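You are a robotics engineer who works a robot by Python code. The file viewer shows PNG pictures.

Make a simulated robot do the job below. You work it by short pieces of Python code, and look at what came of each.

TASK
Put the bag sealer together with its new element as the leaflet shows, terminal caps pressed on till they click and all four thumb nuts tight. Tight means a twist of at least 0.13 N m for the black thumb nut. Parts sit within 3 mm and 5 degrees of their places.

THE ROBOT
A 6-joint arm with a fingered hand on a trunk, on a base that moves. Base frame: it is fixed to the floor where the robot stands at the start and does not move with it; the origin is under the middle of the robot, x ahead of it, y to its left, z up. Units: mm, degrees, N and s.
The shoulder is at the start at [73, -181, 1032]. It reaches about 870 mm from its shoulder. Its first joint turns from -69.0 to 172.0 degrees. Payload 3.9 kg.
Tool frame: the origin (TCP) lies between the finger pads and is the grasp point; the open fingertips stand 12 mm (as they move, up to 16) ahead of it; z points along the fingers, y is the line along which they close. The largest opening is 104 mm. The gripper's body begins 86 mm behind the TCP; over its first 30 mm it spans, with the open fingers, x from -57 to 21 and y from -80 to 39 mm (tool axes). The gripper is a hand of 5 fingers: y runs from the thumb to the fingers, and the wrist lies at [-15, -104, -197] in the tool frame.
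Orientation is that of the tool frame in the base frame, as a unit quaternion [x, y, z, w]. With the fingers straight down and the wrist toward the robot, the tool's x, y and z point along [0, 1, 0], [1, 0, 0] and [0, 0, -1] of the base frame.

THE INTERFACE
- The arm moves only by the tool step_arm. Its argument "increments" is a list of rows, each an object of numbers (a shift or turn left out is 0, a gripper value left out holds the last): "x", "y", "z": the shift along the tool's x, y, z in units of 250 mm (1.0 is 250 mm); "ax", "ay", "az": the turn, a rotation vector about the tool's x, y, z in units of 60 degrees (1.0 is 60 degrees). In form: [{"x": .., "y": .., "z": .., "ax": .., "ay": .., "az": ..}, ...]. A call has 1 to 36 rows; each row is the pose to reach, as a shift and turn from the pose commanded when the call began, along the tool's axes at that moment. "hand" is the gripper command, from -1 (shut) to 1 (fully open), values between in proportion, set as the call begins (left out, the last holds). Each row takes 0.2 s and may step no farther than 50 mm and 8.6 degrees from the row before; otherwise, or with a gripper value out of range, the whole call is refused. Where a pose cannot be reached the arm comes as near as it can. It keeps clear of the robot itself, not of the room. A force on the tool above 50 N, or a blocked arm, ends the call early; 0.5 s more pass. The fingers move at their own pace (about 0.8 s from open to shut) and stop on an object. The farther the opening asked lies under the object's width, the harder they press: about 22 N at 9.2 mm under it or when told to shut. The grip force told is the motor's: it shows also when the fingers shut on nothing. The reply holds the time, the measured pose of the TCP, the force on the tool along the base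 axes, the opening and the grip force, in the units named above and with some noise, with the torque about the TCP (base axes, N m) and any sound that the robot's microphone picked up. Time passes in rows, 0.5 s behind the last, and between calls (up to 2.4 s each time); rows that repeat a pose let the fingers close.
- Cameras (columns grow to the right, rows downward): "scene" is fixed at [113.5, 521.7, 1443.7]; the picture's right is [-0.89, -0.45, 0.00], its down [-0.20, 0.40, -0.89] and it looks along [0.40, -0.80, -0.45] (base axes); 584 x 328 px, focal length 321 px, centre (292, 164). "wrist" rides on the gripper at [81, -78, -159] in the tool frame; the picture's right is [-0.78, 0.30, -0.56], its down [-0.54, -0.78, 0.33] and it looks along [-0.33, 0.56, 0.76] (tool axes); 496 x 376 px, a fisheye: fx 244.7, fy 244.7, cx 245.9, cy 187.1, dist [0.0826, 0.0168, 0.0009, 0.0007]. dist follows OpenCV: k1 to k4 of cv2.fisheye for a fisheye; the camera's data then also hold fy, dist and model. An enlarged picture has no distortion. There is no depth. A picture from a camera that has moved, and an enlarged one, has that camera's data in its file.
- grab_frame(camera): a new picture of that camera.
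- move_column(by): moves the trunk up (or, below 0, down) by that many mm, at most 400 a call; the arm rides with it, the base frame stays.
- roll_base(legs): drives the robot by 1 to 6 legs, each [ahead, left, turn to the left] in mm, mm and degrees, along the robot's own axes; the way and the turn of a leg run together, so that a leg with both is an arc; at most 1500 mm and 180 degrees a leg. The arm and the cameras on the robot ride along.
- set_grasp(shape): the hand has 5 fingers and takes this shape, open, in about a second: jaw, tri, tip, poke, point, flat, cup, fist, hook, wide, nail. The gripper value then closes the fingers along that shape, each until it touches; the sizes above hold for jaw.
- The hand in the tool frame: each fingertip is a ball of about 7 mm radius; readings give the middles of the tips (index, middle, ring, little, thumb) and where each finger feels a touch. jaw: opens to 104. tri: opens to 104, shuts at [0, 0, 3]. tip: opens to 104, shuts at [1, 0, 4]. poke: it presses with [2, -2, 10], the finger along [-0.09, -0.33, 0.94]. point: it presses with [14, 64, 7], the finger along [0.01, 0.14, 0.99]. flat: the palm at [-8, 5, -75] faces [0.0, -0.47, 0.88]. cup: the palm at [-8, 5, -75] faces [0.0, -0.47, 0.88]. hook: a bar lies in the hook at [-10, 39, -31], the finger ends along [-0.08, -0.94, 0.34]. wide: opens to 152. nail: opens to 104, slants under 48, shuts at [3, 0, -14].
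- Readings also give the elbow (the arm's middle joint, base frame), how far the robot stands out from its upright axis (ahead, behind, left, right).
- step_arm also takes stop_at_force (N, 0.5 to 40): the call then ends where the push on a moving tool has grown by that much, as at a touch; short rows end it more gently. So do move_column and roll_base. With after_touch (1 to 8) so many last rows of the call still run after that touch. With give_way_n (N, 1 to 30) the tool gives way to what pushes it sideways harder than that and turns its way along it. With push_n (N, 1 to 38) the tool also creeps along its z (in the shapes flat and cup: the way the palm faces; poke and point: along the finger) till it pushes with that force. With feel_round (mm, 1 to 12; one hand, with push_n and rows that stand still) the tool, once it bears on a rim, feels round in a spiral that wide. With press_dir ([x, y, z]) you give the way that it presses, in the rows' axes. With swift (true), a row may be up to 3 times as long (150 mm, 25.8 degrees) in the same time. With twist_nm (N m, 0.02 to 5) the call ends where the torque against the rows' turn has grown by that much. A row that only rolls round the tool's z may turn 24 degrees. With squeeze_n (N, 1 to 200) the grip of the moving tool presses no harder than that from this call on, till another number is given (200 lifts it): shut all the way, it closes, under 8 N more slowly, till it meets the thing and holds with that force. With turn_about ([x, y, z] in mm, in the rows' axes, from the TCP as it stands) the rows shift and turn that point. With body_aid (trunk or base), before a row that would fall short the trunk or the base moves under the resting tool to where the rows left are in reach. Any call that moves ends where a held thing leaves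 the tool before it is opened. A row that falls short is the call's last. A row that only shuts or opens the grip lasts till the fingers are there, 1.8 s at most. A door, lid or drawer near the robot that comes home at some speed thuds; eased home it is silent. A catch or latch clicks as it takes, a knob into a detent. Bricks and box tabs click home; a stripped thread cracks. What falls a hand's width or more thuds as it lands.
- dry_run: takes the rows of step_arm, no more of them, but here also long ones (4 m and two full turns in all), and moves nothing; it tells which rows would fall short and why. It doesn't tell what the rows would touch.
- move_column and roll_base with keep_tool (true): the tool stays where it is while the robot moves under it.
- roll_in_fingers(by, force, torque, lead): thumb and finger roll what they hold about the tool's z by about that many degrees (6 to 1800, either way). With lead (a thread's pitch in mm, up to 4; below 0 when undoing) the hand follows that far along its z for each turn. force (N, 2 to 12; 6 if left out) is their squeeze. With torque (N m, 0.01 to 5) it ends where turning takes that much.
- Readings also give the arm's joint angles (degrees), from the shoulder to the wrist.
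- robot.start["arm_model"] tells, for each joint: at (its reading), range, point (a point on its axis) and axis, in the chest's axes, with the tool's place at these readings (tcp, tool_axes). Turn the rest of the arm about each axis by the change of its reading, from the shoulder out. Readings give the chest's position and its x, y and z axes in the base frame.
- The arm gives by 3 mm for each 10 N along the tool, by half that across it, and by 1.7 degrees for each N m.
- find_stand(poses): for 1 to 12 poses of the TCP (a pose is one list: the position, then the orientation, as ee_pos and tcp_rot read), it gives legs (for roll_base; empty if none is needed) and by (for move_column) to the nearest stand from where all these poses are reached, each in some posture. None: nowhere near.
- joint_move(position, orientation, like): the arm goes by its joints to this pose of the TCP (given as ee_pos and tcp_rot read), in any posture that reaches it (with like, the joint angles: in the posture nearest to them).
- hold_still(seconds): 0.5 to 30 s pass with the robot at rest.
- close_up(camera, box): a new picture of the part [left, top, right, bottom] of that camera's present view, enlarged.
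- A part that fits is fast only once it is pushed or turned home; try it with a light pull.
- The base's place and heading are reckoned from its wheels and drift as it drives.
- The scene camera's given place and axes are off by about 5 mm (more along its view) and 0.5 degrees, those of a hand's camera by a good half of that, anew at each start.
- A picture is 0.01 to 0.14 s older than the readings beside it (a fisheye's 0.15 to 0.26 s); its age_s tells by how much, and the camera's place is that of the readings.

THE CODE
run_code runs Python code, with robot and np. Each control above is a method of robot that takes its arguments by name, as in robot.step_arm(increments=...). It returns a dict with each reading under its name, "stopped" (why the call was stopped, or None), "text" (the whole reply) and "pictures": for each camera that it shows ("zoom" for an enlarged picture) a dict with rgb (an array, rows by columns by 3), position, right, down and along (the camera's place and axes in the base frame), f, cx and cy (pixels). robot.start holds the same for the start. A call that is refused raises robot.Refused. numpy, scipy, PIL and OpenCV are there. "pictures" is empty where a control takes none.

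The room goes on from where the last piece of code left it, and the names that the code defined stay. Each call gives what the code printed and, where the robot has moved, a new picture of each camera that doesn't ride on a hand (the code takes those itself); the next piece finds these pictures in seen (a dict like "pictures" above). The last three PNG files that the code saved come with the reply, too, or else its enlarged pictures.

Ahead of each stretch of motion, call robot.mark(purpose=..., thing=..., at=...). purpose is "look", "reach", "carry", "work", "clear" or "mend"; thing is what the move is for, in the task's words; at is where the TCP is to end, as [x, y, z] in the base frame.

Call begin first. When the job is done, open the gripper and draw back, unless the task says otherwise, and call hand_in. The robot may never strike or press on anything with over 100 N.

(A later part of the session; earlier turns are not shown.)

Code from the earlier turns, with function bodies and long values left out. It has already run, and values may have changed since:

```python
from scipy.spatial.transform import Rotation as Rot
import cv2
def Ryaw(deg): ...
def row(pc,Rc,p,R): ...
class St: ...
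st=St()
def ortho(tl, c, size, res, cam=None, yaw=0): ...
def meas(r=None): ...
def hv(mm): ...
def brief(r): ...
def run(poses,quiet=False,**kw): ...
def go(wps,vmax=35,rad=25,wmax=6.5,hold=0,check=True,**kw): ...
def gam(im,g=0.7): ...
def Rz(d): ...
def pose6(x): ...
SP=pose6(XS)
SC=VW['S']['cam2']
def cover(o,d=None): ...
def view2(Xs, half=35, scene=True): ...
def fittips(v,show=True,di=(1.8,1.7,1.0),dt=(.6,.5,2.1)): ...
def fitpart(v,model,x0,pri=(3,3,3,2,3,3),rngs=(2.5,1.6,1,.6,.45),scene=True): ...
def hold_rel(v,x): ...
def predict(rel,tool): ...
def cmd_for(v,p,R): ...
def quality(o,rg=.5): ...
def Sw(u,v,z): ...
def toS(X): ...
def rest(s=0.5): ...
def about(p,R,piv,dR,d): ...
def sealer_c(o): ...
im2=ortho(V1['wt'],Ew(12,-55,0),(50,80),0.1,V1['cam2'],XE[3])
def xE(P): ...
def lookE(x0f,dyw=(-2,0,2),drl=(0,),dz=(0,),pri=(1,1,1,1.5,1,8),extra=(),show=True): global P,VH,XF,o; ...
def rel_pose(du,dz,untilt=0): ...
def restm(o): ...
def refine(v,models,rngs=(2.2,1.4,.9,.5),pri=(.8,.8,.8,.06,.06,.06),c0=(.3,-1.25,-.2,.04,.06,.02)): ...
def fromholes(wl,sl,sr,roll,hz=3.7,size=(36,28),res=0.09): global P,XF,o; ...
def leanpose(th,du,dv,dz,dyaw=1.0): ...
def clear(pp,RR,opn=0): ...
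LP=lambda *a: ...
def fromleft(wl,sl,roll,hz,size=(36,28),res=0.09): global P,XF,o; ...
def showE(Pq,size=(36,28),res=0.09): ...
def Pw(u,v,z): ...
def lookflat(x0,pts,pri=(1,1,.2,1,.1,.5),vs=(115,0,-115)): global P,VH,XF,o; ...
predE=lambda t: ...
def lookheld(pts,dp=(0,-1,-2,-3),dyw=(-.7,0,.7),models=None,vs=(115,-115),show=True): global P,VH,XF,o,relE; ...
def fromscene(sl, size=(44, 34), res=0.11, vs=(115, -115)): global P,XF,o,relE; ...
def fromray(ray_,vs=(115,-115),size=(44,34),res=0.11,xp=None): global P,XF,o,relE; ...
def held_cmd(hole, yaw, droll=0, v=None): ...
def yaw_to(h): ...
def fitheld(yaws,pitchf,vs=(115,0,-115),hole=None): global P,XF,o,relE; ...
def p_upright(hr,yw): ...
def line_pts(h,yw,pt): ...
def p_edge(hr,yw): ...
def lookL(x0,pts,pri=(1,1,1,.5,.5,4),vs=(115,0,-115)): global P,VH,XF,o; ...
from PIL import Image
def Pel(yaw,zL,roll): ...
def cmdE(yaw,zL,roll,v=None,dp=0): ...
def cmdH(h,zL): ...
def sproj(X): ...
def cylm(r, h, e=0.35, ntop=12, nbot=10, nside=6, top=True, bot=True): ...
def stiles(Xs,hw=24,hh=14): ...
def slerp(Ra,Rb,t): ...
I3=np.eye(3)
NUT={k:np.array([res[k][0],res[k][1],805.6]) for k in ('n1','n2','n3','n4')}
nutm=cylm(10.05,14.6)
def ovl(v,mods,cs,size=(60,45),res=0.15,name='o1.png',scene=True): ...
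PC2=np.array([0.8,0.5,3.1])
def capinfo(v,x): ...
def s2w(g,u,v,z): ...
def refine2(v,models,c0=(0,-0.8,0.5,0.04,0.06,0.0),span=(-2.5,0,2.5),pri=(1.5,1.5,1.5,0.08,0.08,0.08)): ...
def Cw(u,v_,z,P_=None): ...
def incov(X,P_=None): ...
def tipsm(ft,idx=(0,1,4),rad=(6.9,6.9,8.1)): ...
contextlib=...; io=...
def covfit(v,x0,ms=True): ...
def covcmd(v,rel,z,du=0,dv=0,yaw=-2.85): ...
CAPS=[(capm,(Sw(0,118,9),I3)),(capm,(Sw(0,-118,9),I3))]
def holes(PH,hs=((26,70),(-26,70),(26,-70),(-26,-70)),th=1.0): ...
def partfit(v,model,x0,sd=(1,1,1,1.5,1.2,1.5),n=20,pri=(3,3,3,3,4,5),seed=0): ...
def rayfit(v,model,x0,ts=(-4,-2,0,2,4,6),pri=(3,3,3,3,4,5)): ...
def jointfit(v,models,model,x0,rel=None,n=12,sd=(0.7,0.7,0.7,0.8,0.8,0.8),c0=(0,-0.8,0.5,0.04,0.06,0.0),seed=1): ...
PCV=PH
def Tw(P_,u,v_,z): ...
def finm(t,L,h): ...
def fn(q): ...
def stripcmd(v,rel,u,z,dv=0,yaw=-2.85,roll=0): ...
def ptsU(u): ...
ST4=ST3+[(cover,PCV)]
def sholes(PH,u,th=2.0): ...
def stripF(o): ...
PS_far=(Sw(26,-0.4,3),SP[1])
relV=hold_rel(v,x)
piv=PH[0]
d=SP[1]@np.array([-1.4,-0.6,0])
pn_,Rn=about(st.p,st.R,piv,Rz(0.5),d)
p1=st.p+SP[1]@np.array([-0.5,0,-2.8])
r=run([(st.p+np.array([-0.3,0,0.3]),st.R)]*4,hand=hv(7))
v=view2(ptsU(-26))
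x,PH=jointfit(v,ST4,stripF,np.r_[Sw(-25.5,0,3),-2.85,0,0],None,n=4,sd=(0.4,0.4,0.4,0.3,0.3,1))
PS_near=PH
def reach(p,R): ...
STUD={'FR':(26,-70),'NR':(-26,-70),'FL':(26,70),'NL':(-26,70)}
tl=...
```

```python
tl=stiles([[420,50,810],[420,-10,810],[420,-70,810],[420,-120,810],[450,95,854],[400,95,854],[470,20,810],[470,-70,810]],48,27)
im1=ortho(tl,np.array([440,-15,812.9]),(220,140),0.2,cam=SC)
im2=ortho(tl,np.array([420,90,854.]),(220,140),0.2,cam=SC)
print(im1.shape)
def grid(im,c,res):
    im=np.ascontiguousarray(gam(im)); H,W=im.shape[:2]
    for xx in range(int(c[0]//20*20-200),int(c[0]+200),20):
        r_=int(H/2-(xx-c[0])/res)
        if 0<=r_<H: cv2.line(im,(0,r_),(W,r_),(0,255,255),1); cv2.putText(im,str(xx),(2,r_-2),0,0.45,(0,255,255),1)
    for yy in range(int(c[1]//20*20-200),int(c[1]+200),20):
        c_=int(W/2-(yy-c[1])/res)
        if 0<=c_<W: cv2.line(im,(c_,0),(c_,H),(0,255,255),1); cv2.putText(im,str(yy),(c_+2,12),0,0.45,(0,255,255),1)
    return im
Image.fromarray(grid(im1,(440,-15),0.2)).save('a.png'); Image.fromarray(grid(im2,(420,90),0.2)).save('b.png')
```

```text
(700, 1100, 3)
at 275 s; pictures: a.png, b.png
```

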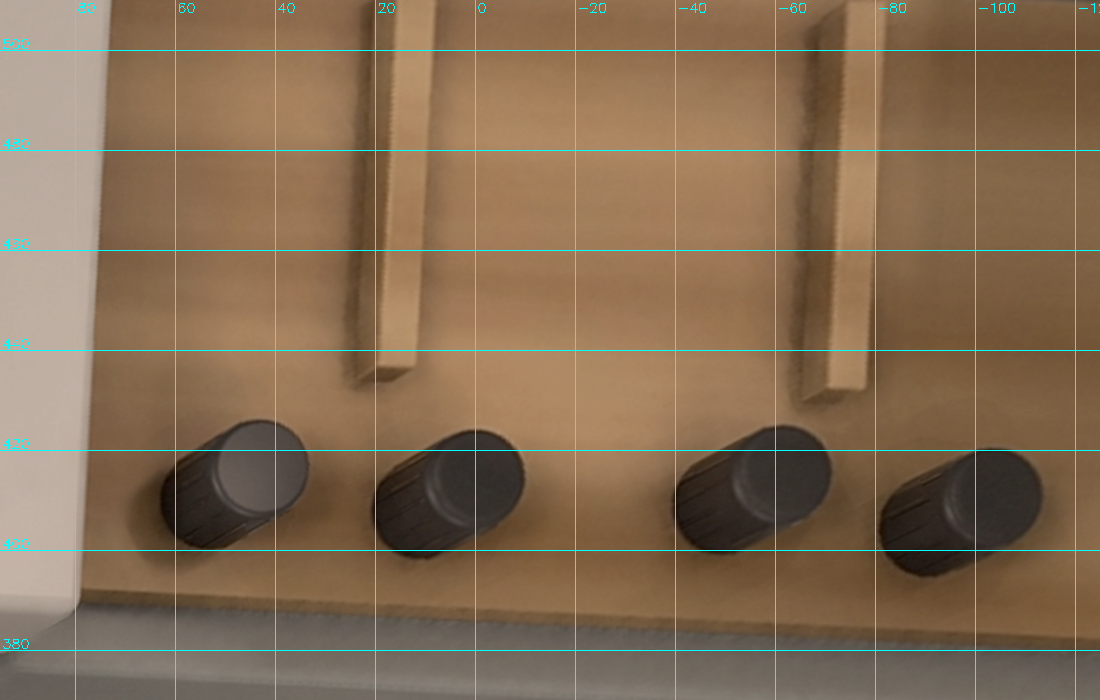

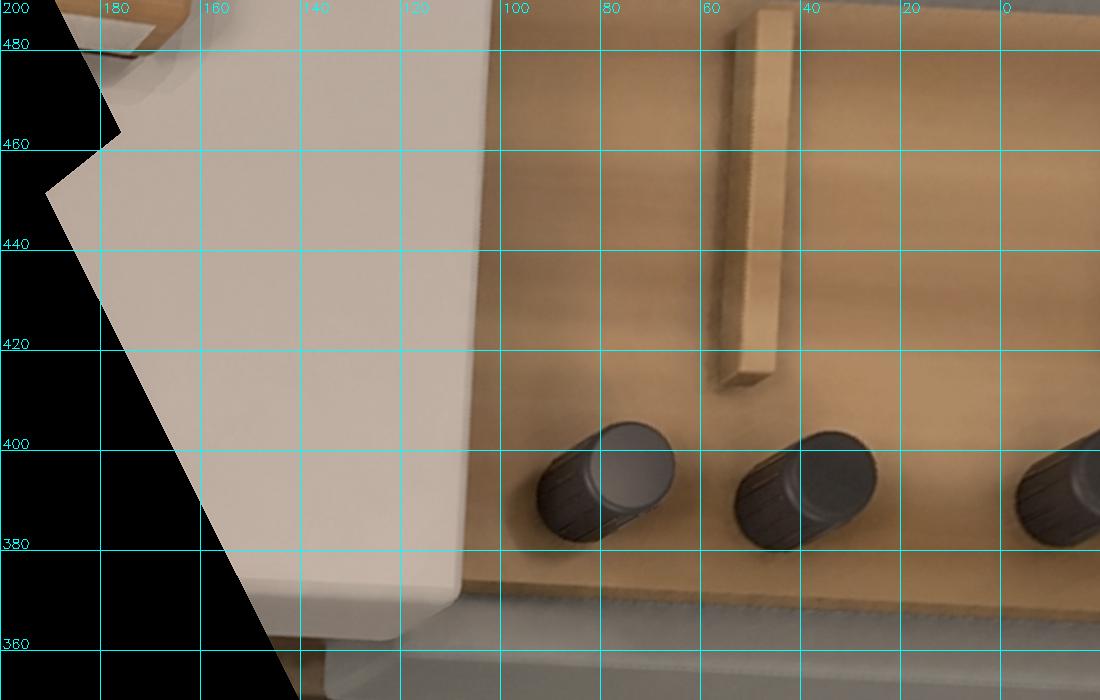

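```python
go([(st.p+np.array([-2,2,32]),st.R)],vmax=16)
r=robot.set_grasp(shape='tip'); st.r=r; brief(r)
Rg=Ryaw(50)
hov=NUT['n1']+np.array([0,0,11.3+22])-Rg@PC2-np.array([0.8,0,0])
wps=[(np.array([450,-30,893.]),slerp(st.R,Rg,0.7)),(hov+np.array([2,-6,20]),Rg),(hov,Rg)]
robot.mark(purpose='reach',thing='thumb nut 1',at=(hov-np.array([0,0,22])).round(0).tolist())
go(wps,vmax=30,rad=20,wmax=7,hold=4,hand=hv(26))
print(np.array(st.r['fingertips'])[[0,4]])
def ptsNut(k): return [NUT[j]+[0,0,7] for j in NUT]+[NUT[k]+[14,14,35],NUT[k]+[-14,-14,35],Sw(-40,140,0),Sw(-40,100,0),Sw(0,118,15),Sw(-30,60,0)]
v=view2(ptsNut('n1'))
def modN(keys): return [(nutm,(NUT[k],I3)) for k in keys]+[(sealer_c,SP),CAPS[0]]
refine2(v,modN(NUT))
x,oo=fitpart(v,nutm,np.r_[NUT['n1'],0,0,0],pri=(2,2,0.5,0.01,0.1,0.1))
ovl(v,modN(NUT),[NUT['n1']+[0,0,18],NUT['n2']+[0,-25,7]],size=(80,65),res=0.14)
tt=fittips(v)
```

```text
t 276.6 pos [549.8, -160.0, 902.8] F [0.4, 0.3, -1.7] T [-0.02, -0.01, 0.0] w 6.6 g 0.1 stop None
    ["joints allow a turn about the tool's z of: [140.0, -90.0]"]
t 277.5 pos [550.1, -159.8, 902.9] F [1.1, -0.9, 0.8] T [-0.02, 0.01, -0.01] w 95.1 g 0.0 stop None
t 281.0 pos [412.8, 47.2, 841.5] F [-0.1, -0.2, 0.7] T [0.0, -0.01, -0.02] w 25.4 g 0.1 stop None
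    ['mean force: [0.07, -0.17, -0.02]', "joints allow a turn about the tool's z of: [20.0, -60.0]"]
[[ -0.6  19.6   4. ]
 [  0.7 -21.    3.4]]
cam [87, 82, 46, 46, 46] [ 3.75  1.32  2.08  0.06 -0.08 -0.04] tool [414.36  45.22 840.99] meas [412.8  47.2 841.5] cmd [412.52  47.24 842.  ]
fit [(34, 34, 0.08), (34, 34, 0.07)]
part [413.11  48.07 805.46   0.     0.    -0.  ] sd [0.05 0.04 0.08 0.01 0.06 0.06]
tip [427.23  61.72 836.75] pred [427.11  62.32 835.96]
tip [400.59  30.12 838.06] pred [400.21  30.32 835.51]
at 281 s; pictures: scene, o1.png, o2.png
```

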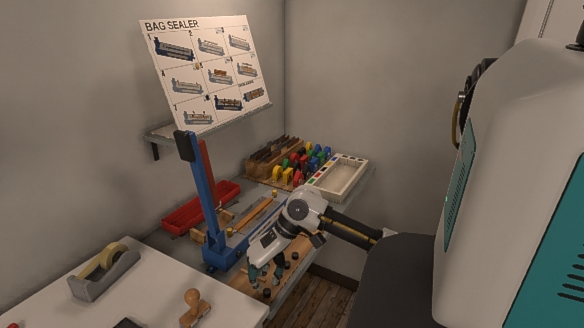

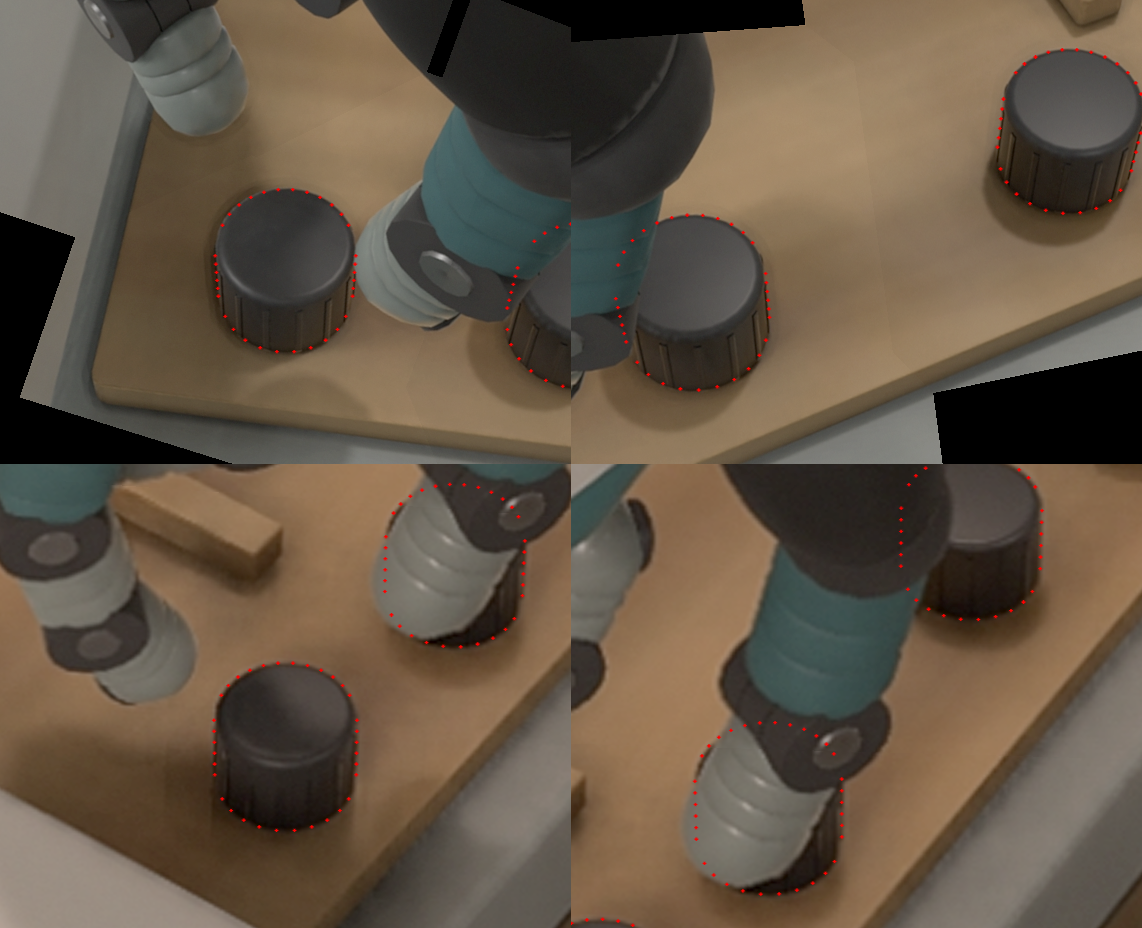

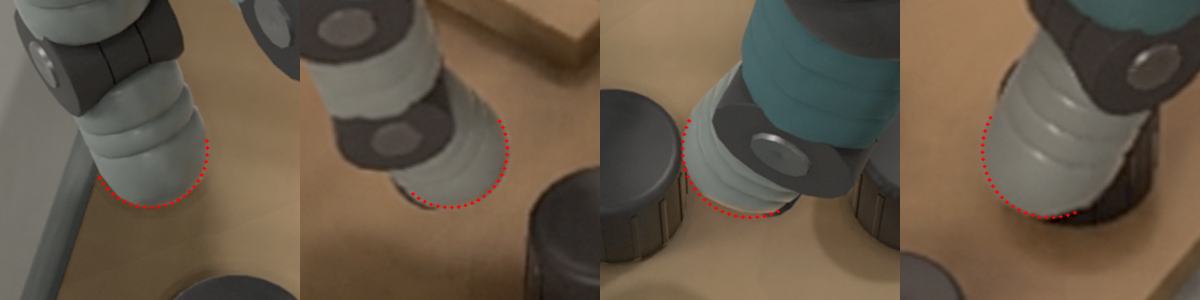

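```python
def pickcheck(k,keys,PCt):
    global v
    v=view2(ptsNut(k)[:4]+[NUT[k]+[14,14,12],NUT[k]+[-14,-14,12]]+ptsNut(k)[6:]); refine2(v,modN(keys),span=(-3,0,3))
    tp,tR=v['tool']; mid=tp+tR@PCt; e=NUT[k]+np.array([0,0,11.2])-mid
    print('mid',mid.round(2),'err world',e.round(2),'err tool',(tR.T@e).round(2))
    return e,tR.T@e
mid=(tt[0]+tt[1])/2; tp,tR=v['tool']; PC3=tR.T@(mid-tp); print(PC3)
d=NUT['n1']+np.array([0,0,11.4])-mid+np.array([-0.5,0,0.3])
go([(st.p+np.r_[d[:2],-10],st.R),(st.p+d,st.R)],vmax=8,rad=4,hold=3,stop_at_force=3)
e,et=pickcheck('n1',NUT,PC3)
ovl(v,modN(NUT),[NUT['n1']+[0,0,10]],size=(70,50),res=0.11)
```

```text
[0.8  0.25 3.58]
t 282.9 pos [410.4, 46.9, 822.1] F [-0.4, 0.3, -0.1] T [0.06, 0.0, -0.01] w 25.4 g 0.0 stop None
    ['mean force: [-0.04, 0.02, 0.21]', "joints allow a turn about the tool's z of: [10.0, -70.0]"]
cam [76, 59, 58, 54, 53] [ 2.29 -0.3   0.76  0.07  0.08 -0.2 ] tool [412.37  46.86 821.01] meas [410.4  46.9 822.1] cmd [411.13  49.46 821.9 ]
mid [411.94  47.55 817.42] err world [ 1.08  0.59 -0.62] err tool [-0.45  1.15  0.63]
at 283 s; pictures: scene, o1.png
```

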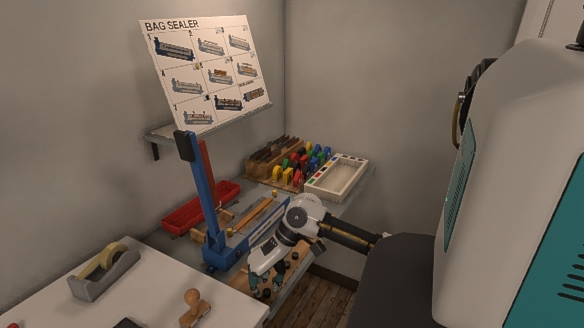

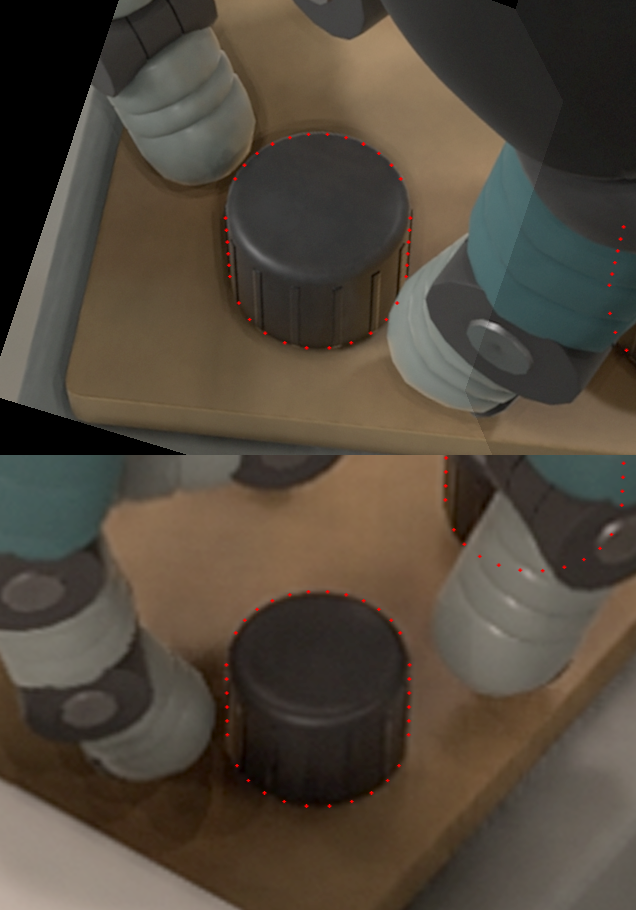

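```python
r=run([(st.p+np.array([0.7,0.5,-0.7]),st.R)]*7,hand=-1,squeeze_n=6)
print(np.array(st.r['fingertips'])[[0,4]])
v=view2(ptsNut('n1')); refine2(v,modN(['n2','n3','n4']),span=(-3,0,3))
x,oo=fitpart(v,nutm,np.r_[NUT['n1'],0,0,0],pri=(1.5,1.5,1,0.01,3,3)); capinfo(v,x)
ovl(v,[(nutm,pose6(x))],[NUT['n1']+[0,0,10]],size=(60,45),res=0.11)
```

```text
t 284.5 pos [411.5, 48.9, 822.1] F [-0.2, -0.3, 0.3] T [-0.04, 0.01, 0.02] w 14.4 g 5.8 stop None
    ['mean force: [-0.03, 0.13, 0.01]', 'touch: [[-0.2, 8.9, 3.2], -, -, -, [-1.2, -11.5, 2.5]]', "joints allow a turn about the tool's z of: [10.0, -70.0]"]
[[ -0.2  14.1   4.2]
 [  0.4 -15.9   3.2]]
cam [61, 60, 60, 56, 50] [ 4.09 -0.16  0.43  0.05 -0.77  0.08] tool [413.18  47.68 820.94] meas [411.5  48.9 822.1] cmd [411.83  49.96 821.2 ]
fit [(27, 34, 0.06), (25, 34, 0.06)]
part [413.59  48.49 806.41  -0.     2.5   -0.43] sd [0.14 0.1  0.1  0.01 0.82 0.92]
part in tool [ 0.09  0.99 14.52] axis [-0.01 -0.05 -1.  ] | sealer [-177.05  202.19  -48.4 ] axis world [-0.01 -0.04  1.  ]
at 285 s; pictures: scene, o1.png
```

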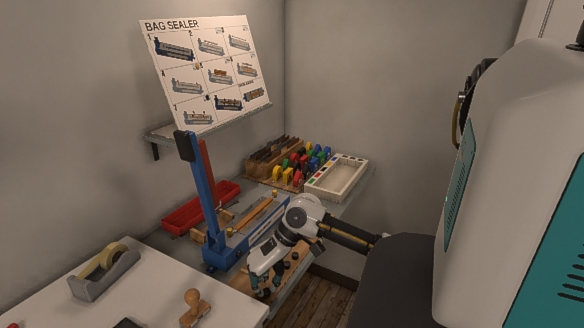

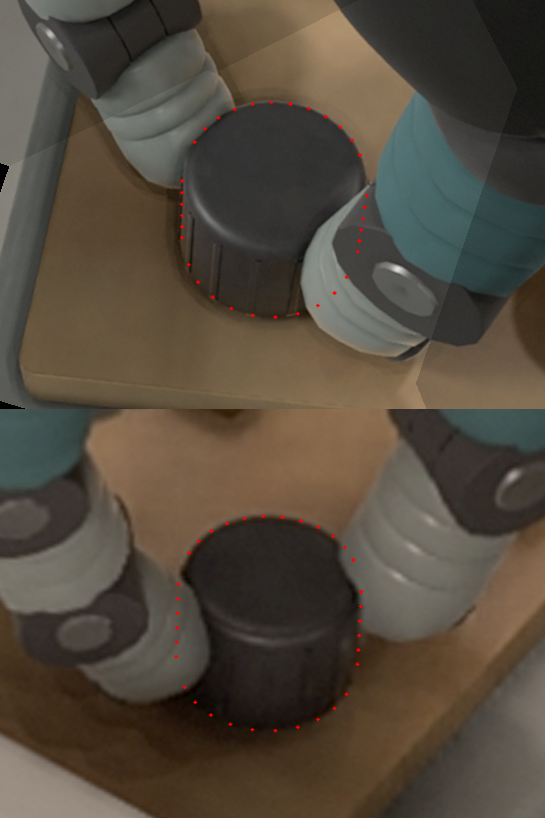

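```python
tp,tR=v['tool']; nutT=np.array([0.3,0.3,14.5]); relN=(nutT,np.array([[0,1,0],[1,0,0],[0,0,-1.]]))
print(hold_rel(v,x))
Rg=Ryaw(70)
hov=Sw(-26,70,18)-Rg@nutT-np.array([1,0,0])
wps=[(st.p+np.array([2,-3,45]),st.R),(np.array([490,-45,902.]),slerp(st.R,Rg,0.7)),(hov+np.array([-6,4,10]),Rg),(hov,Rg)]
robot.mark(purpose='carry',thing='thumb nut 1',at=(hov-np.array([0,0,8])).round(0).tolist())
go(wps,vmax=26,rad=20,hold=4)
def ptsStud(k):
    a,b=STUD[k]; s=np.sign(b)
    return [Sw(a,b,25),Sw(a,b,6),Sw(-a,b,6),Sw(a,s*92,3),Sw(0,s*90,8),Sw(0,s*118,14),Sw(a,s*30,8),Sw(0,s*40,8),Sw(-38,s*100,0),Sw(-38,s*140,0),Sw(-38,s*50,0),Sw(-38,0,0),Sw(30,s*145,0),Sw(26,s*30,8),Sw(-26,-s*70,6)]
ST5=[(sealer_c,SP)]+CAPS+[(cover,PCV),(stripF,PS_near),(stripF,PS_far)]
v=view2(ptsStud('NL')); refine2(v,ST5)
x,PH=partfit(v,nutm,predict(relN,v['tool']),sd=(0.7,0.7,0.7,0,1.5,1.5),n=6,pri=(1.5,1.5,1.5,0.01,4,4)); capinfo(v,x)
ovl(v,[(nutm,PH)]+ST5,[Sw(-26,70,16),Sw(-5,105,8)],size=(60,55),res=0.11)
```

```text
(array([ 0.09,  0.99, 14.52]), array([[-0.77,  0.64, -0.01],
       [ 0.64,  0.77, -0.05],
       [-0.02, -0.04, -1.  ]]))
t 288.6 pos [556.6, -94.4, 889.1] F [0.1, 0.5, 0.0] T [-0.02, 0.0, -0.02] w 13.7 g 5.9 stop None
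    ['mean force: [0.16, -0.13, 0.05]', 'touch: [[-0.5, 9.1, 3.6], -, -, -, [-1.1, -10.1, 2.8]]', "joints allow a turn about the tool's z of: [210.0, -30.0]"]
cam [242, 178, 176, 172, 162] [ 2.29  1.68  0.75  0.06  0.02 -0.03] tool [558.58 -94.01 888.93] meas [556.6 -94.4 889.1] cmd [556.74 -91.41 888.06]
q [37, 37, 37, 37, 36, 36] x [558.68 -92.87 874.68  69.9    1.36  -3.55] in tool [ 0.35  1.16 14.24] rot [-3.74  1.58  0.  ]
part in tool [ 0.35  1.16 14.24] axis [-0.03 -0.07 -1.  ] | sealer [-24.78  68.21  19.12] axis world [ 0.   -0.07  1.  ]
at 289 s; pictures: scene, o1.png
```

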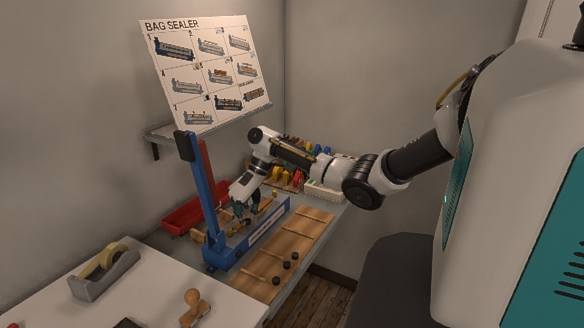

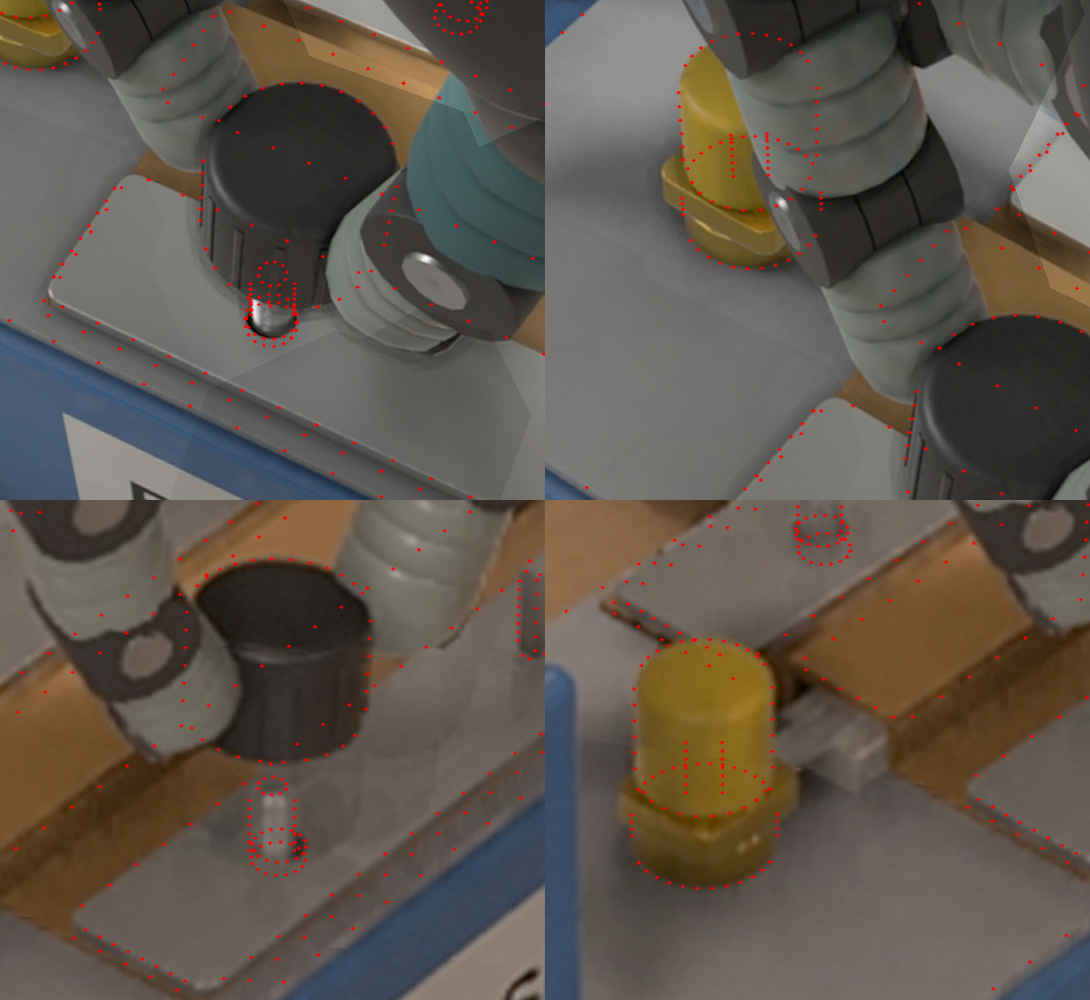

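```python
def nutcmd(v,x,k,z,level=0.8,du=0,dv=0):
    a,b=STUD[k]; P_=pose6(x); ax=P_[1][:,2]; w=np.cross(ax,SP[1][:,2])
    dR=Rot.from_rotvec(w*level).as_matrix()
    tp,tR=v['tool']; tgt=Sw(a+du,b+dv,z)
    return cmd_for(v,tgt+dR@(tp-P_[0]),dR@tR)
def nutlook(k,x0=None,n=6,show=True):
    global v,x,PH,relN
    a,b=STUD[k]
    v=view2(ptsStud(k)); refine2(v,ST5,c0=v_c0.get(k,(0,-0.8,0.5,0.04,0.06,0.0)))
    v_c0[k]=tuple(v['d'][:3])+(0.04,0.06,0.0)
    x,PH=partfit(v,nutm,predict(relN,v['tool']) if x0 is None else x0,sd=(0.6,0.6,0.8,0,1.5,1.5),n=n,pri=(1.5,1.5,1.5,0.01,4,4))
    tp,tR=v['tool']; e=toS(PH[0])-np.array([a,b,0])
    print('nut bottom rel. stud',e.round(2),'tilt',np.degrees(np.arcsin(SP[1].T@PH[1][:,2])[:2]).round(1),'TCP rel. stud',(toS(tp)-np.array([a,b,0])).round(2),'tool tilt',np.degrees(np.arcsin(SP[1].T@-tR[:,2])[:2]).round(1))
    relN=hold_rel(v,x)
    if show: ovl(v,[(nutm,PH),(sealer_c,SP)],[Sw(a,b,12)],size=(64,48),res=0.09)
    return e
v_c0={'NL':tuple(v['d'][:3])+(0.04,0.06,0.0)}
relN=hold_rel(v,x)
go([nutcmd(v,x,'NL',13.3)],vmax=2.5,wmax=1.2,hold=4,stop_at_force=2)
e=nutlook('NL')
```

```text
t 290.6 pos [555.4, -89.9, 883.3] F [0.1, 1.0, -0.1] T [0.01, 0.01, -0.04] w 14.9 g 6.1 stop None
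    ['mean force: [0.15, -0.05, -0.01]', 'touch: [[0.1, 9.9, 3.2], -, -, -, [-0.2, -10.5, 2.3]]', "joints allow a turn about the tool's z of: [210.0, -40.0]"]
cam [239, 236, 235, 200, 198] [ 1.73  1.86  2.05  0.07  0.   -0.02] tool [557.73 -90.86 882.47] meas [555.4 -89.9 883.3] cmd [555.57 -88.8  882.28]
q [45, 44, 43, 42, 42, 42] x [556.7  -90.66 869.67  69.84   0.1    1.18] in tool [ 1.29  0.46 12.77] rot [-1.6   1.28 -0.01]
nut bottom rel. stud [-0.89  0.32 14.11] tilt [0.7 1.1] TCP rel. stud [ 0.2   0.17 26.91] tool tilt [-0.  3.]
at 291 s; pictures: scene, o1.png
```

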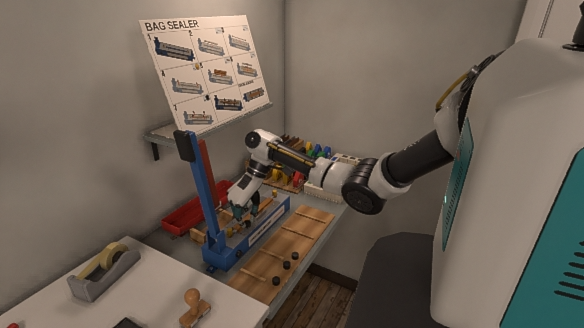

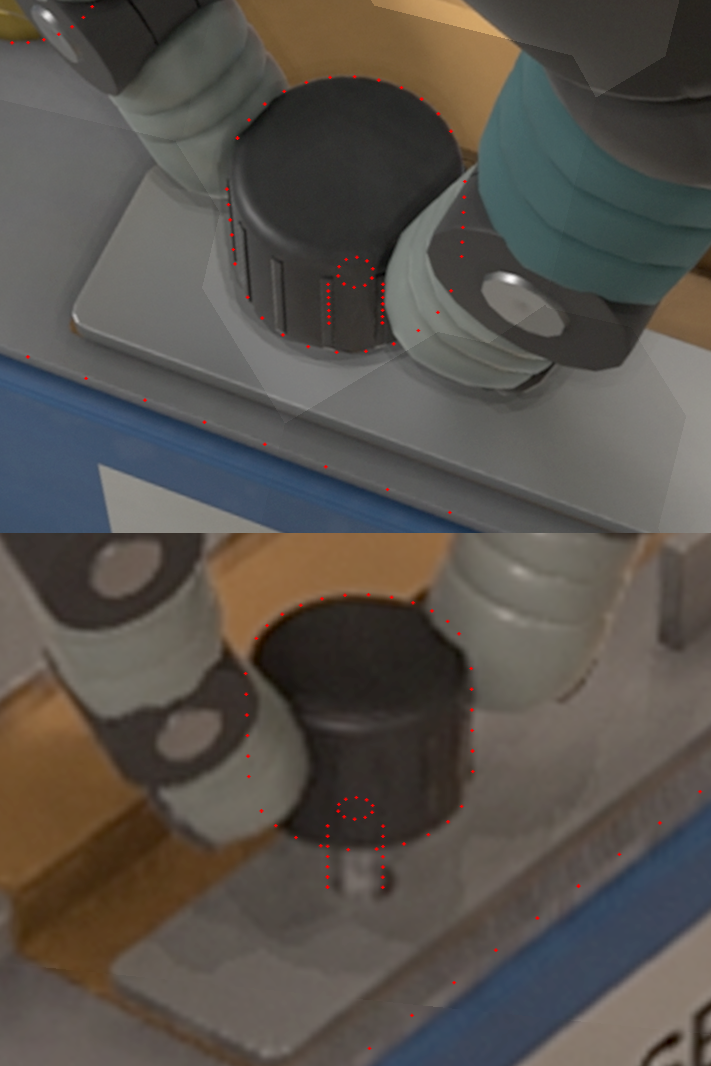

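```python
d=SP[1]@np.array([0.6,-0.2,0]); p0=st.p.copy()
r=run([(p0+d+np.array([0,0,-k]),st.R) for k in (0.8,2,3.2,4.4,5.6,6.8,8,9,9)],stop_at_force=2.5)
rest(0.5)
e=nutlook('NL')
```

```text
t 292.6 pos [555.4, -90.1, 873.7] F [0.2, -0.1, 1.3] T [0.03, -0.01, 0.01] w 14.8 g 6.1 stop None
    ['touch: [[0.3, 9.1, 3.7], -, -, -, [-0.4, -9.9, 1.6]]', "joints allow a turn about the tool's z of: [200.0, -30.0]"]
t 293.1 pos [555.5, -90.1, 873.7] F [-2.3, -0.2, 0.9] T [0.02, -0.03, -0.01] w 14.8 g 6.0 stop None
    ['mean force: [-0.98, 0.3, 1.41]', 'touch: [[-0.1, 8.1, 2.8], -, -, -, [-0.1, -10.1, 1.3]]']
cam [227, 226, 182, 182, 182] [ 1.38  2.29  1.83  0.53 -0.13  0.11] tool [558.38 -91.49 873.8 ] meas [555.5 -90.1 873.7] cmd [556.16 -89.03 873.28]
q [41, 41, 41, 40, 39, 39] x [558.   -91.15 861.03  70.1   -2.69  -2.17] in tool [ 0.67  0.74 12.73] rot [-4.63 -1.8   0.08]
nut bottom rel. stud [ 0.39 -0.1   5.47] tilt [-2.9 -1.3] TCP rel. stud [ 0.85 -0.43 18.23] tool tilt [0.1 2.6]
at 293 s; pictures: scene, o1.png
```

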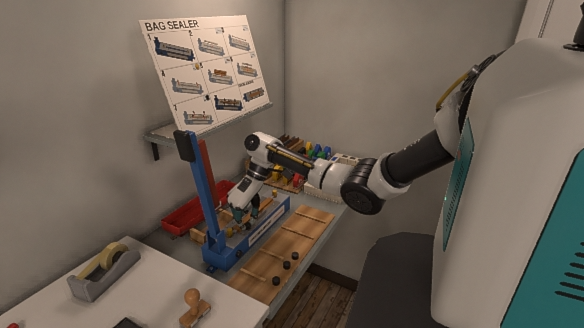

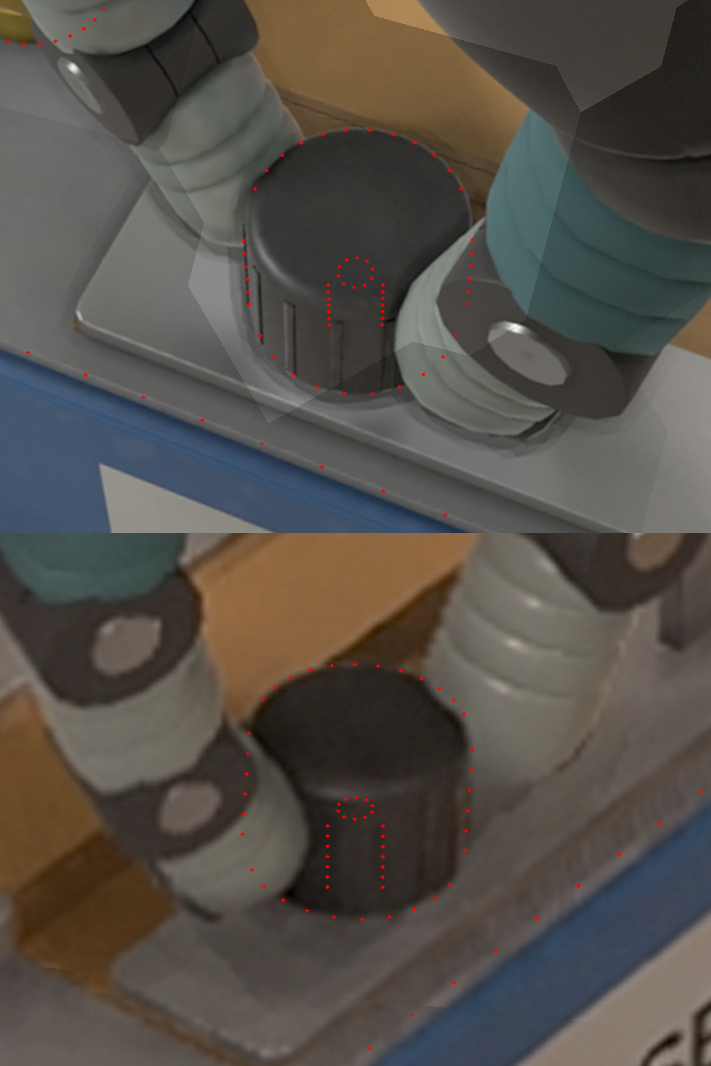

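```python
robot.mark(purpose='work',thing='thumb nut 1',at=Sw(-26,70,17).round(0).tolist())
r=robot.roll_in_fingers(by=360,force=6,torque=0.08,lead=0.6); st.r=r
print(r['text'])
```

```text
time_s: 311.7
ee_pos: [555.9, -91.3, 873.4]
tcp_rot: [0.177, 0.984, -0.027, 0.006]
wrist_force: [0.1, -0.2, -1.0]
torque: [0.0, 0.0, 0.0]
width: 23.2
gripper_force: 0.3
shape: tip
fingertips: [[4.5, 17.4, 4.1], [-7.9, -2.7, -51.6], [-25.3, -6.0, -58.6], [-37.3, -7.6, -65.0], [-4.2, -18.9, 2.7]]
joint angles: [30.7, 23.1, 0.0, 67.2, 52.4, -88.6, -73.3]
elbow: [230.5, -89.5, 1088.7]
trunk travel left (down, up): [-439.0, 18.0]
robot x, y, heading: [19.5, 208.7, 3.4]
stands out: [582.0, 297.0, 284.0, 475.0]
chest position: [-5.6, 204.1, 1336.3]
chest axes: [[0.9982, 0.0601, -0.0025], [-0.0601, 0.9982, 0.0031], [0.0027, -0.0029, 1.0]]
fingers rolled: 363.0
strokes: 9
at 312 s; pictures: scene
```

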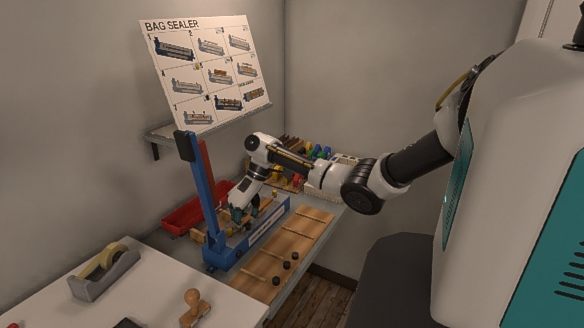

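```python
st.p=st.p+st.R[:,2]*0.6
def nutz(k,z0,show=True):
    # nut on its stud: only its height (and a little play) is free
    global v
    a,b=STUD[k]
    v=view2(ptsStud(k)); refine2(v,ST5,c0=v_c0.get(k,(0,-0.8,0.5,0.04,0.06,0.0)),span=(-1.5,1.5))
    v_c0[k]=tuple(v['d'][:3])+(0.04,0.06,0.0)
    best=[]
    for z in (z0-1.5,z0,z0+1.5):
        with contextlib.redirect_stdout(io.StringIO()):
            x,oo=fitpart(v,nutm,np.r_[Sw(a,b,z),0,0,0],pri=(0.15,0.15,3,0.01,1,1),rngs=(1.6,1,0.6,0.45))
        best.append((quality(oo),x))
    best.sort(key=lambda t:-t[0]); x=best[0][1]; PH=pose6(x); tp,tR=v['tool']
    print([round(q[0]) for q in best],'nut bottom rel. stud',(toS(PH[0])-np.array([a,b,0])).round(2),'tilt',np.degrees(np.arcsin(SP[1].T@PH[1][:,2])[:2]).round(1),'TCP rel. stud',(toS(tp)-np.array([a,b,0])).round(2),'tool tilt',np.degrees(np.arcsin(SP[1].T@-tR[:,2])[:2]).round(1))
    if show: ovl(v,[(nutm,PH),(stripF,PS_near),(stripF,PS_far)],[Sw(a,b,10)],size=(64,48),res=0.08)
    return x
xn=nutz('NL',4.5)
```

```text
cam [195, 195, 186, 180, 119] [2.21 2.08 1.9  0.46 0.08 0.19] tool [558.66 -91.39 872.88] meas [555.9 -91.3 873.4] cmd [556.16 -89.06 872.68]
[50, 49, 49] nut bottom rel. stud [ 0.22 -0.29  4.3 ] tilt [ 0.6 -0.5] TCP rel. stud [ 1.12 -0.31 17.32] tool tilt [-0.1  2.5]
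at 312 s; pictures: o1.png
```

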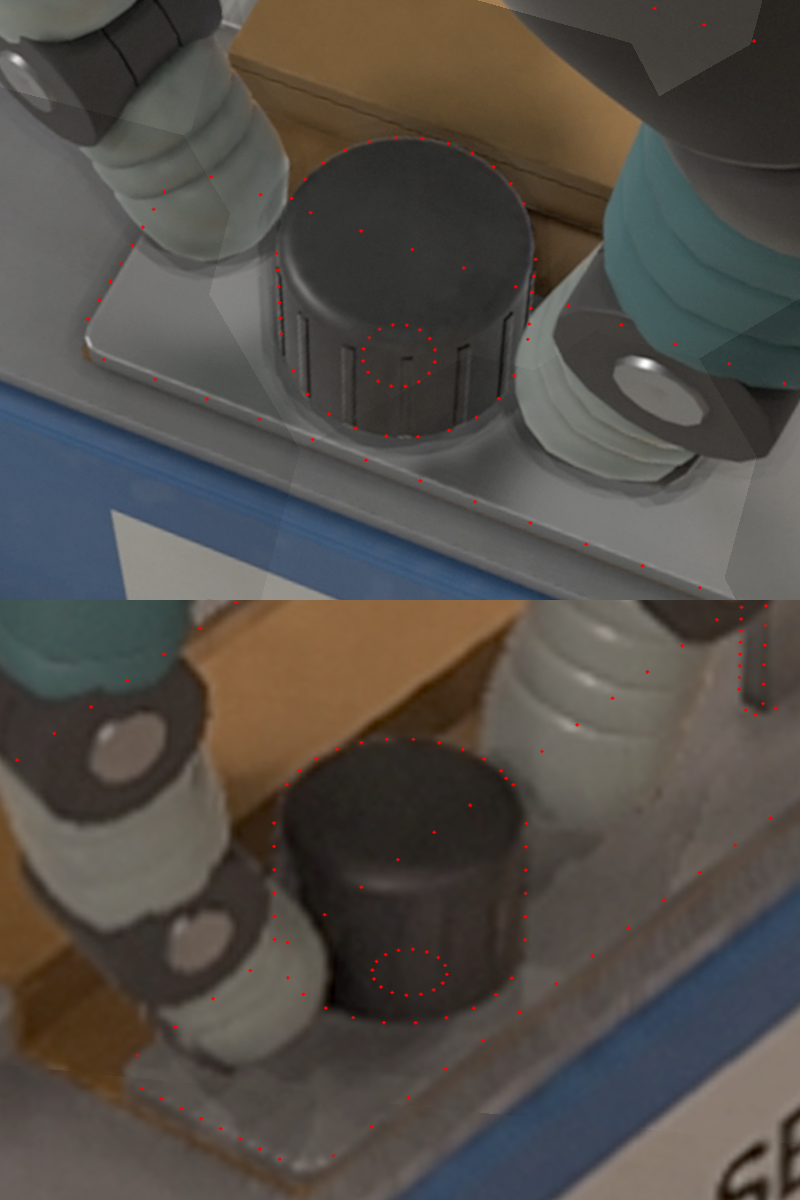

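```python
r=robot.roll_in_fingers(by=900,force=7,torque=0.17,lead=0.6); st.r=r
print(r['text'])
```

```text
time_s: 375.4
ee_pos: [552.9, -78.8, 872.4]
tcp_rot: [0.906, 0.422, -0.007, 0.029]
wrist_force: [-17.3, 8.4, 11.4]
mean force: [-8.48, 6.08, 7.52]
torque: [-0.09, -0.08, -0.08]
width: 42.2
gripper_force: 0.0
shape: tip
fingertips: [[-0.3, 23.8, 2.6], [-9.3, -3.3, -46.7], [-25.6, -8.5, -55.4], [-36.5, -9.7, -61.7], [-0.2, -30.2, 2.7]]
touch: [[3.4, 24.7, 10.8], -, -, -, -]
joint angles: [15.8, 2.0, 0.0, 81.3, -27.2, -69.8, 45.9]
elbow: [161.1, 27.4, 1027.7]
trunk travel left (down, up): [-439.0, 18.0]
robot x, y, heading: [19.4, 208.7, 3.4]
stands out: [557.0, 298.0, 284.0, 378.0]
chest position: [-13.9, 209.1, 1335.1]
chest axes: [[0.9982, 0.06, 0.0022], [-0.06, 0.9982, -0.0002], [-0.0022, 0.0, 1.0]]
fingers rolled: 860.0
strokes: 19
at 375 s; pictures: scene
```

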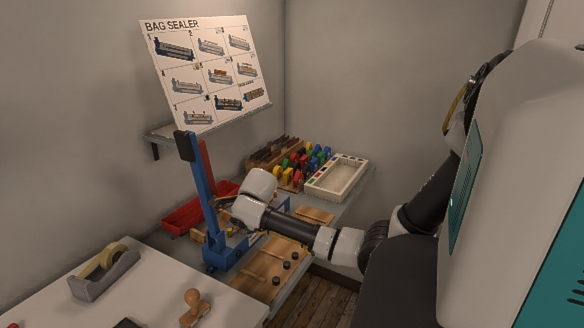

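```python
st.p,st.R=meas(r)
print(toS(st.p),st.R.round(2), 'camera',st.p+st.R@np.array([85,-85,-169]))
z=robot.close_up(camera='scene',box=[180,150,310,280])['pictures']['zoom']
Image.fromarray(gam(z['rgb'])).resize((1168,656),Image.LANCZOS).save('a.png')
z=robot.close_up(camera='scene',box=[195,180,265,250])['pictures']['zoom']
Image.fromarray(gam(z['rgb'])).resize((1168,656),Image.LANCZOS).save('c.png')
w=robot.grab_frame(camera='wrist')['pictures']['wrist']
Image.fromarray(gam(w['rgb'])).resize((992,752),Image.LANCZOS).save('b.png')
print(toS(st.p+st.R@np.array([3.4,24.7,10.8])))
```

```text
[-31.27  81.98  16.87] [[ 0.64  0.77  0.01]
 [ 0.76 -0.64 -0.06]
 [-0.04  0.05 -1.  ]] camera [ 540.58   50.63 1033.97]
[-9.43 69.16  7.01]
at 375 s; pictures: a.png, c.png, b.png
```

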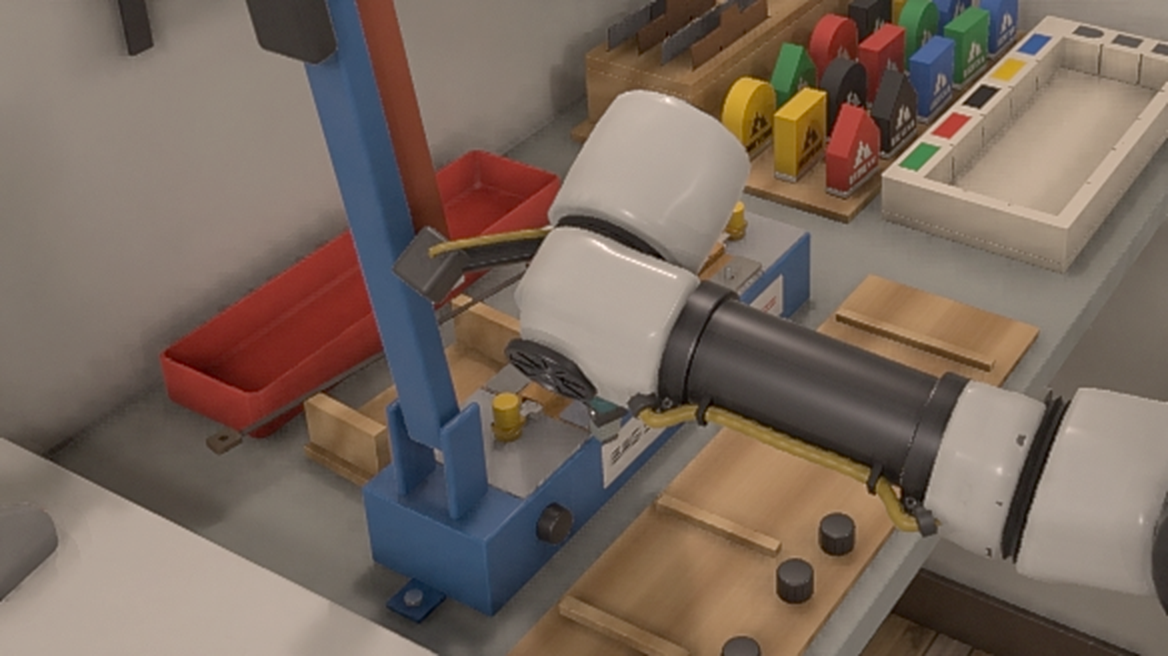

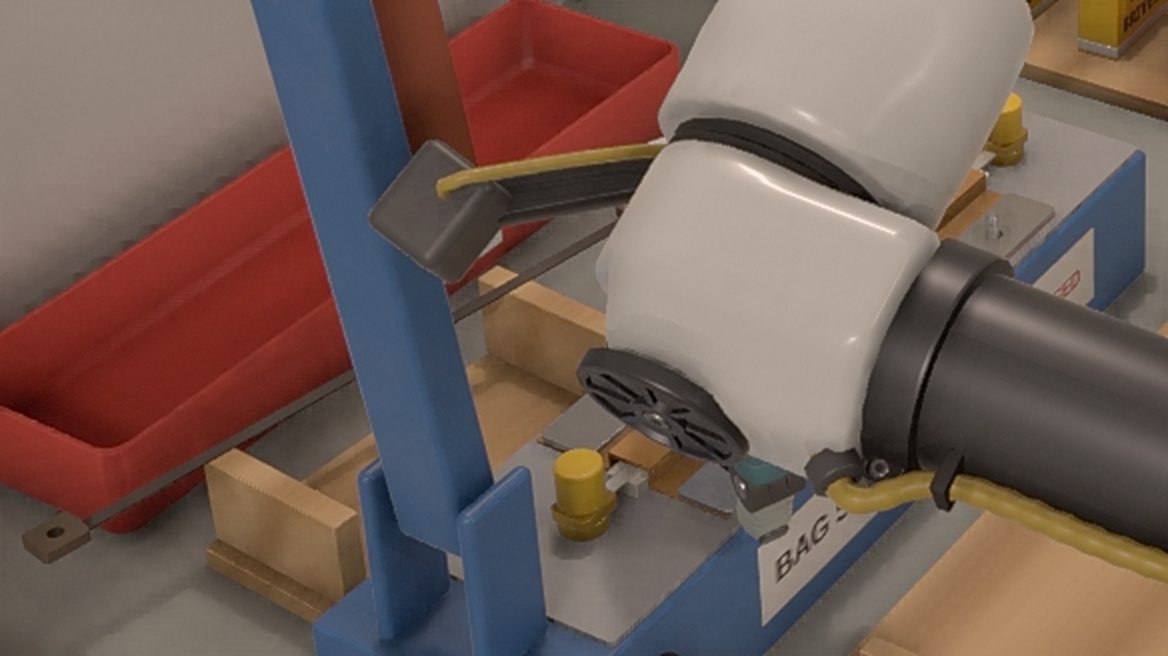

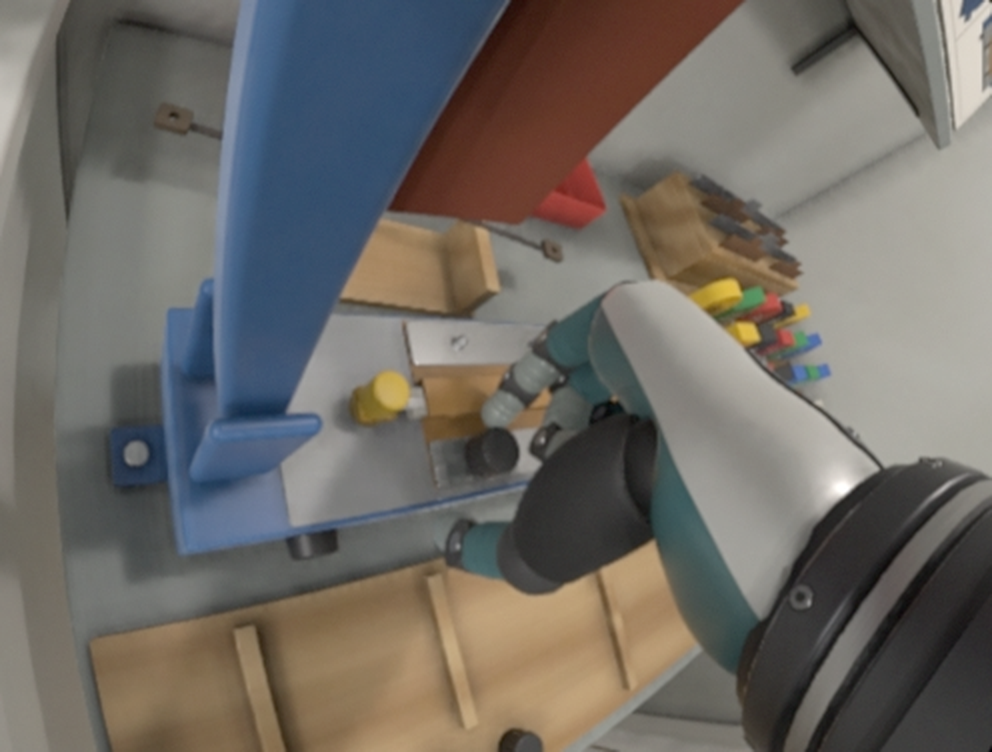

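```python
d=robot.dry_run(increments=[{'x':0}]); print(d['text'])
ft=np.array(r['fingertips']); 
import re
def cmdpose():
    d=robot.dry_run(increments=[{'x':0}]); t=d['text']; s=t[t.index('(base frame):')+13:].strip().split('\n')[0]
    W=np.array(eval(s)); return W
W=cmdpose()
def kabsch(A,B):
    a,b=A.mean(0),B.mean(0); U,S_,Vt=np.linalg.svd((A-a).T@(B-b)); D=np.diag([1,1,np.sign(np.linalg.det(Vt.T@U.T))]); R=Vt.T@D@U.T; return b-R@a,R
pc,Rc=kabsch(ft,W); print(pc,toS(pc),Rc.round(3),np.degrees(np.arctan2(Rc[1,1],Rc[0,1])))
print((ft@st.R.T+st.p).round(0))
```

```text
every row is in reach
fingertips at the last pose, as now bent (base frame): [[574.0, -97.0, 869.0], [547.0, -84.0, 918.0], [533.0, -92.0, 926.0], [525.0, -99.0, 933.0], [533.0, -62.0, 866.0]]
[556.18 -81.32 870.42] [-27.87  79.62  14.87] [[ 0.65  0.76  0.01]
 [ 0.76 -0.65 -0.06]
 [-0.04  0.04 -1.  ]] -40.272309420569876
[[571. -94. 871.]
 [544. -81. 919.]
 [529. -90. 928.]
 [521. -97. 935.]
 [530. -60. 868.]]
at 375 s; pictures: scene
```

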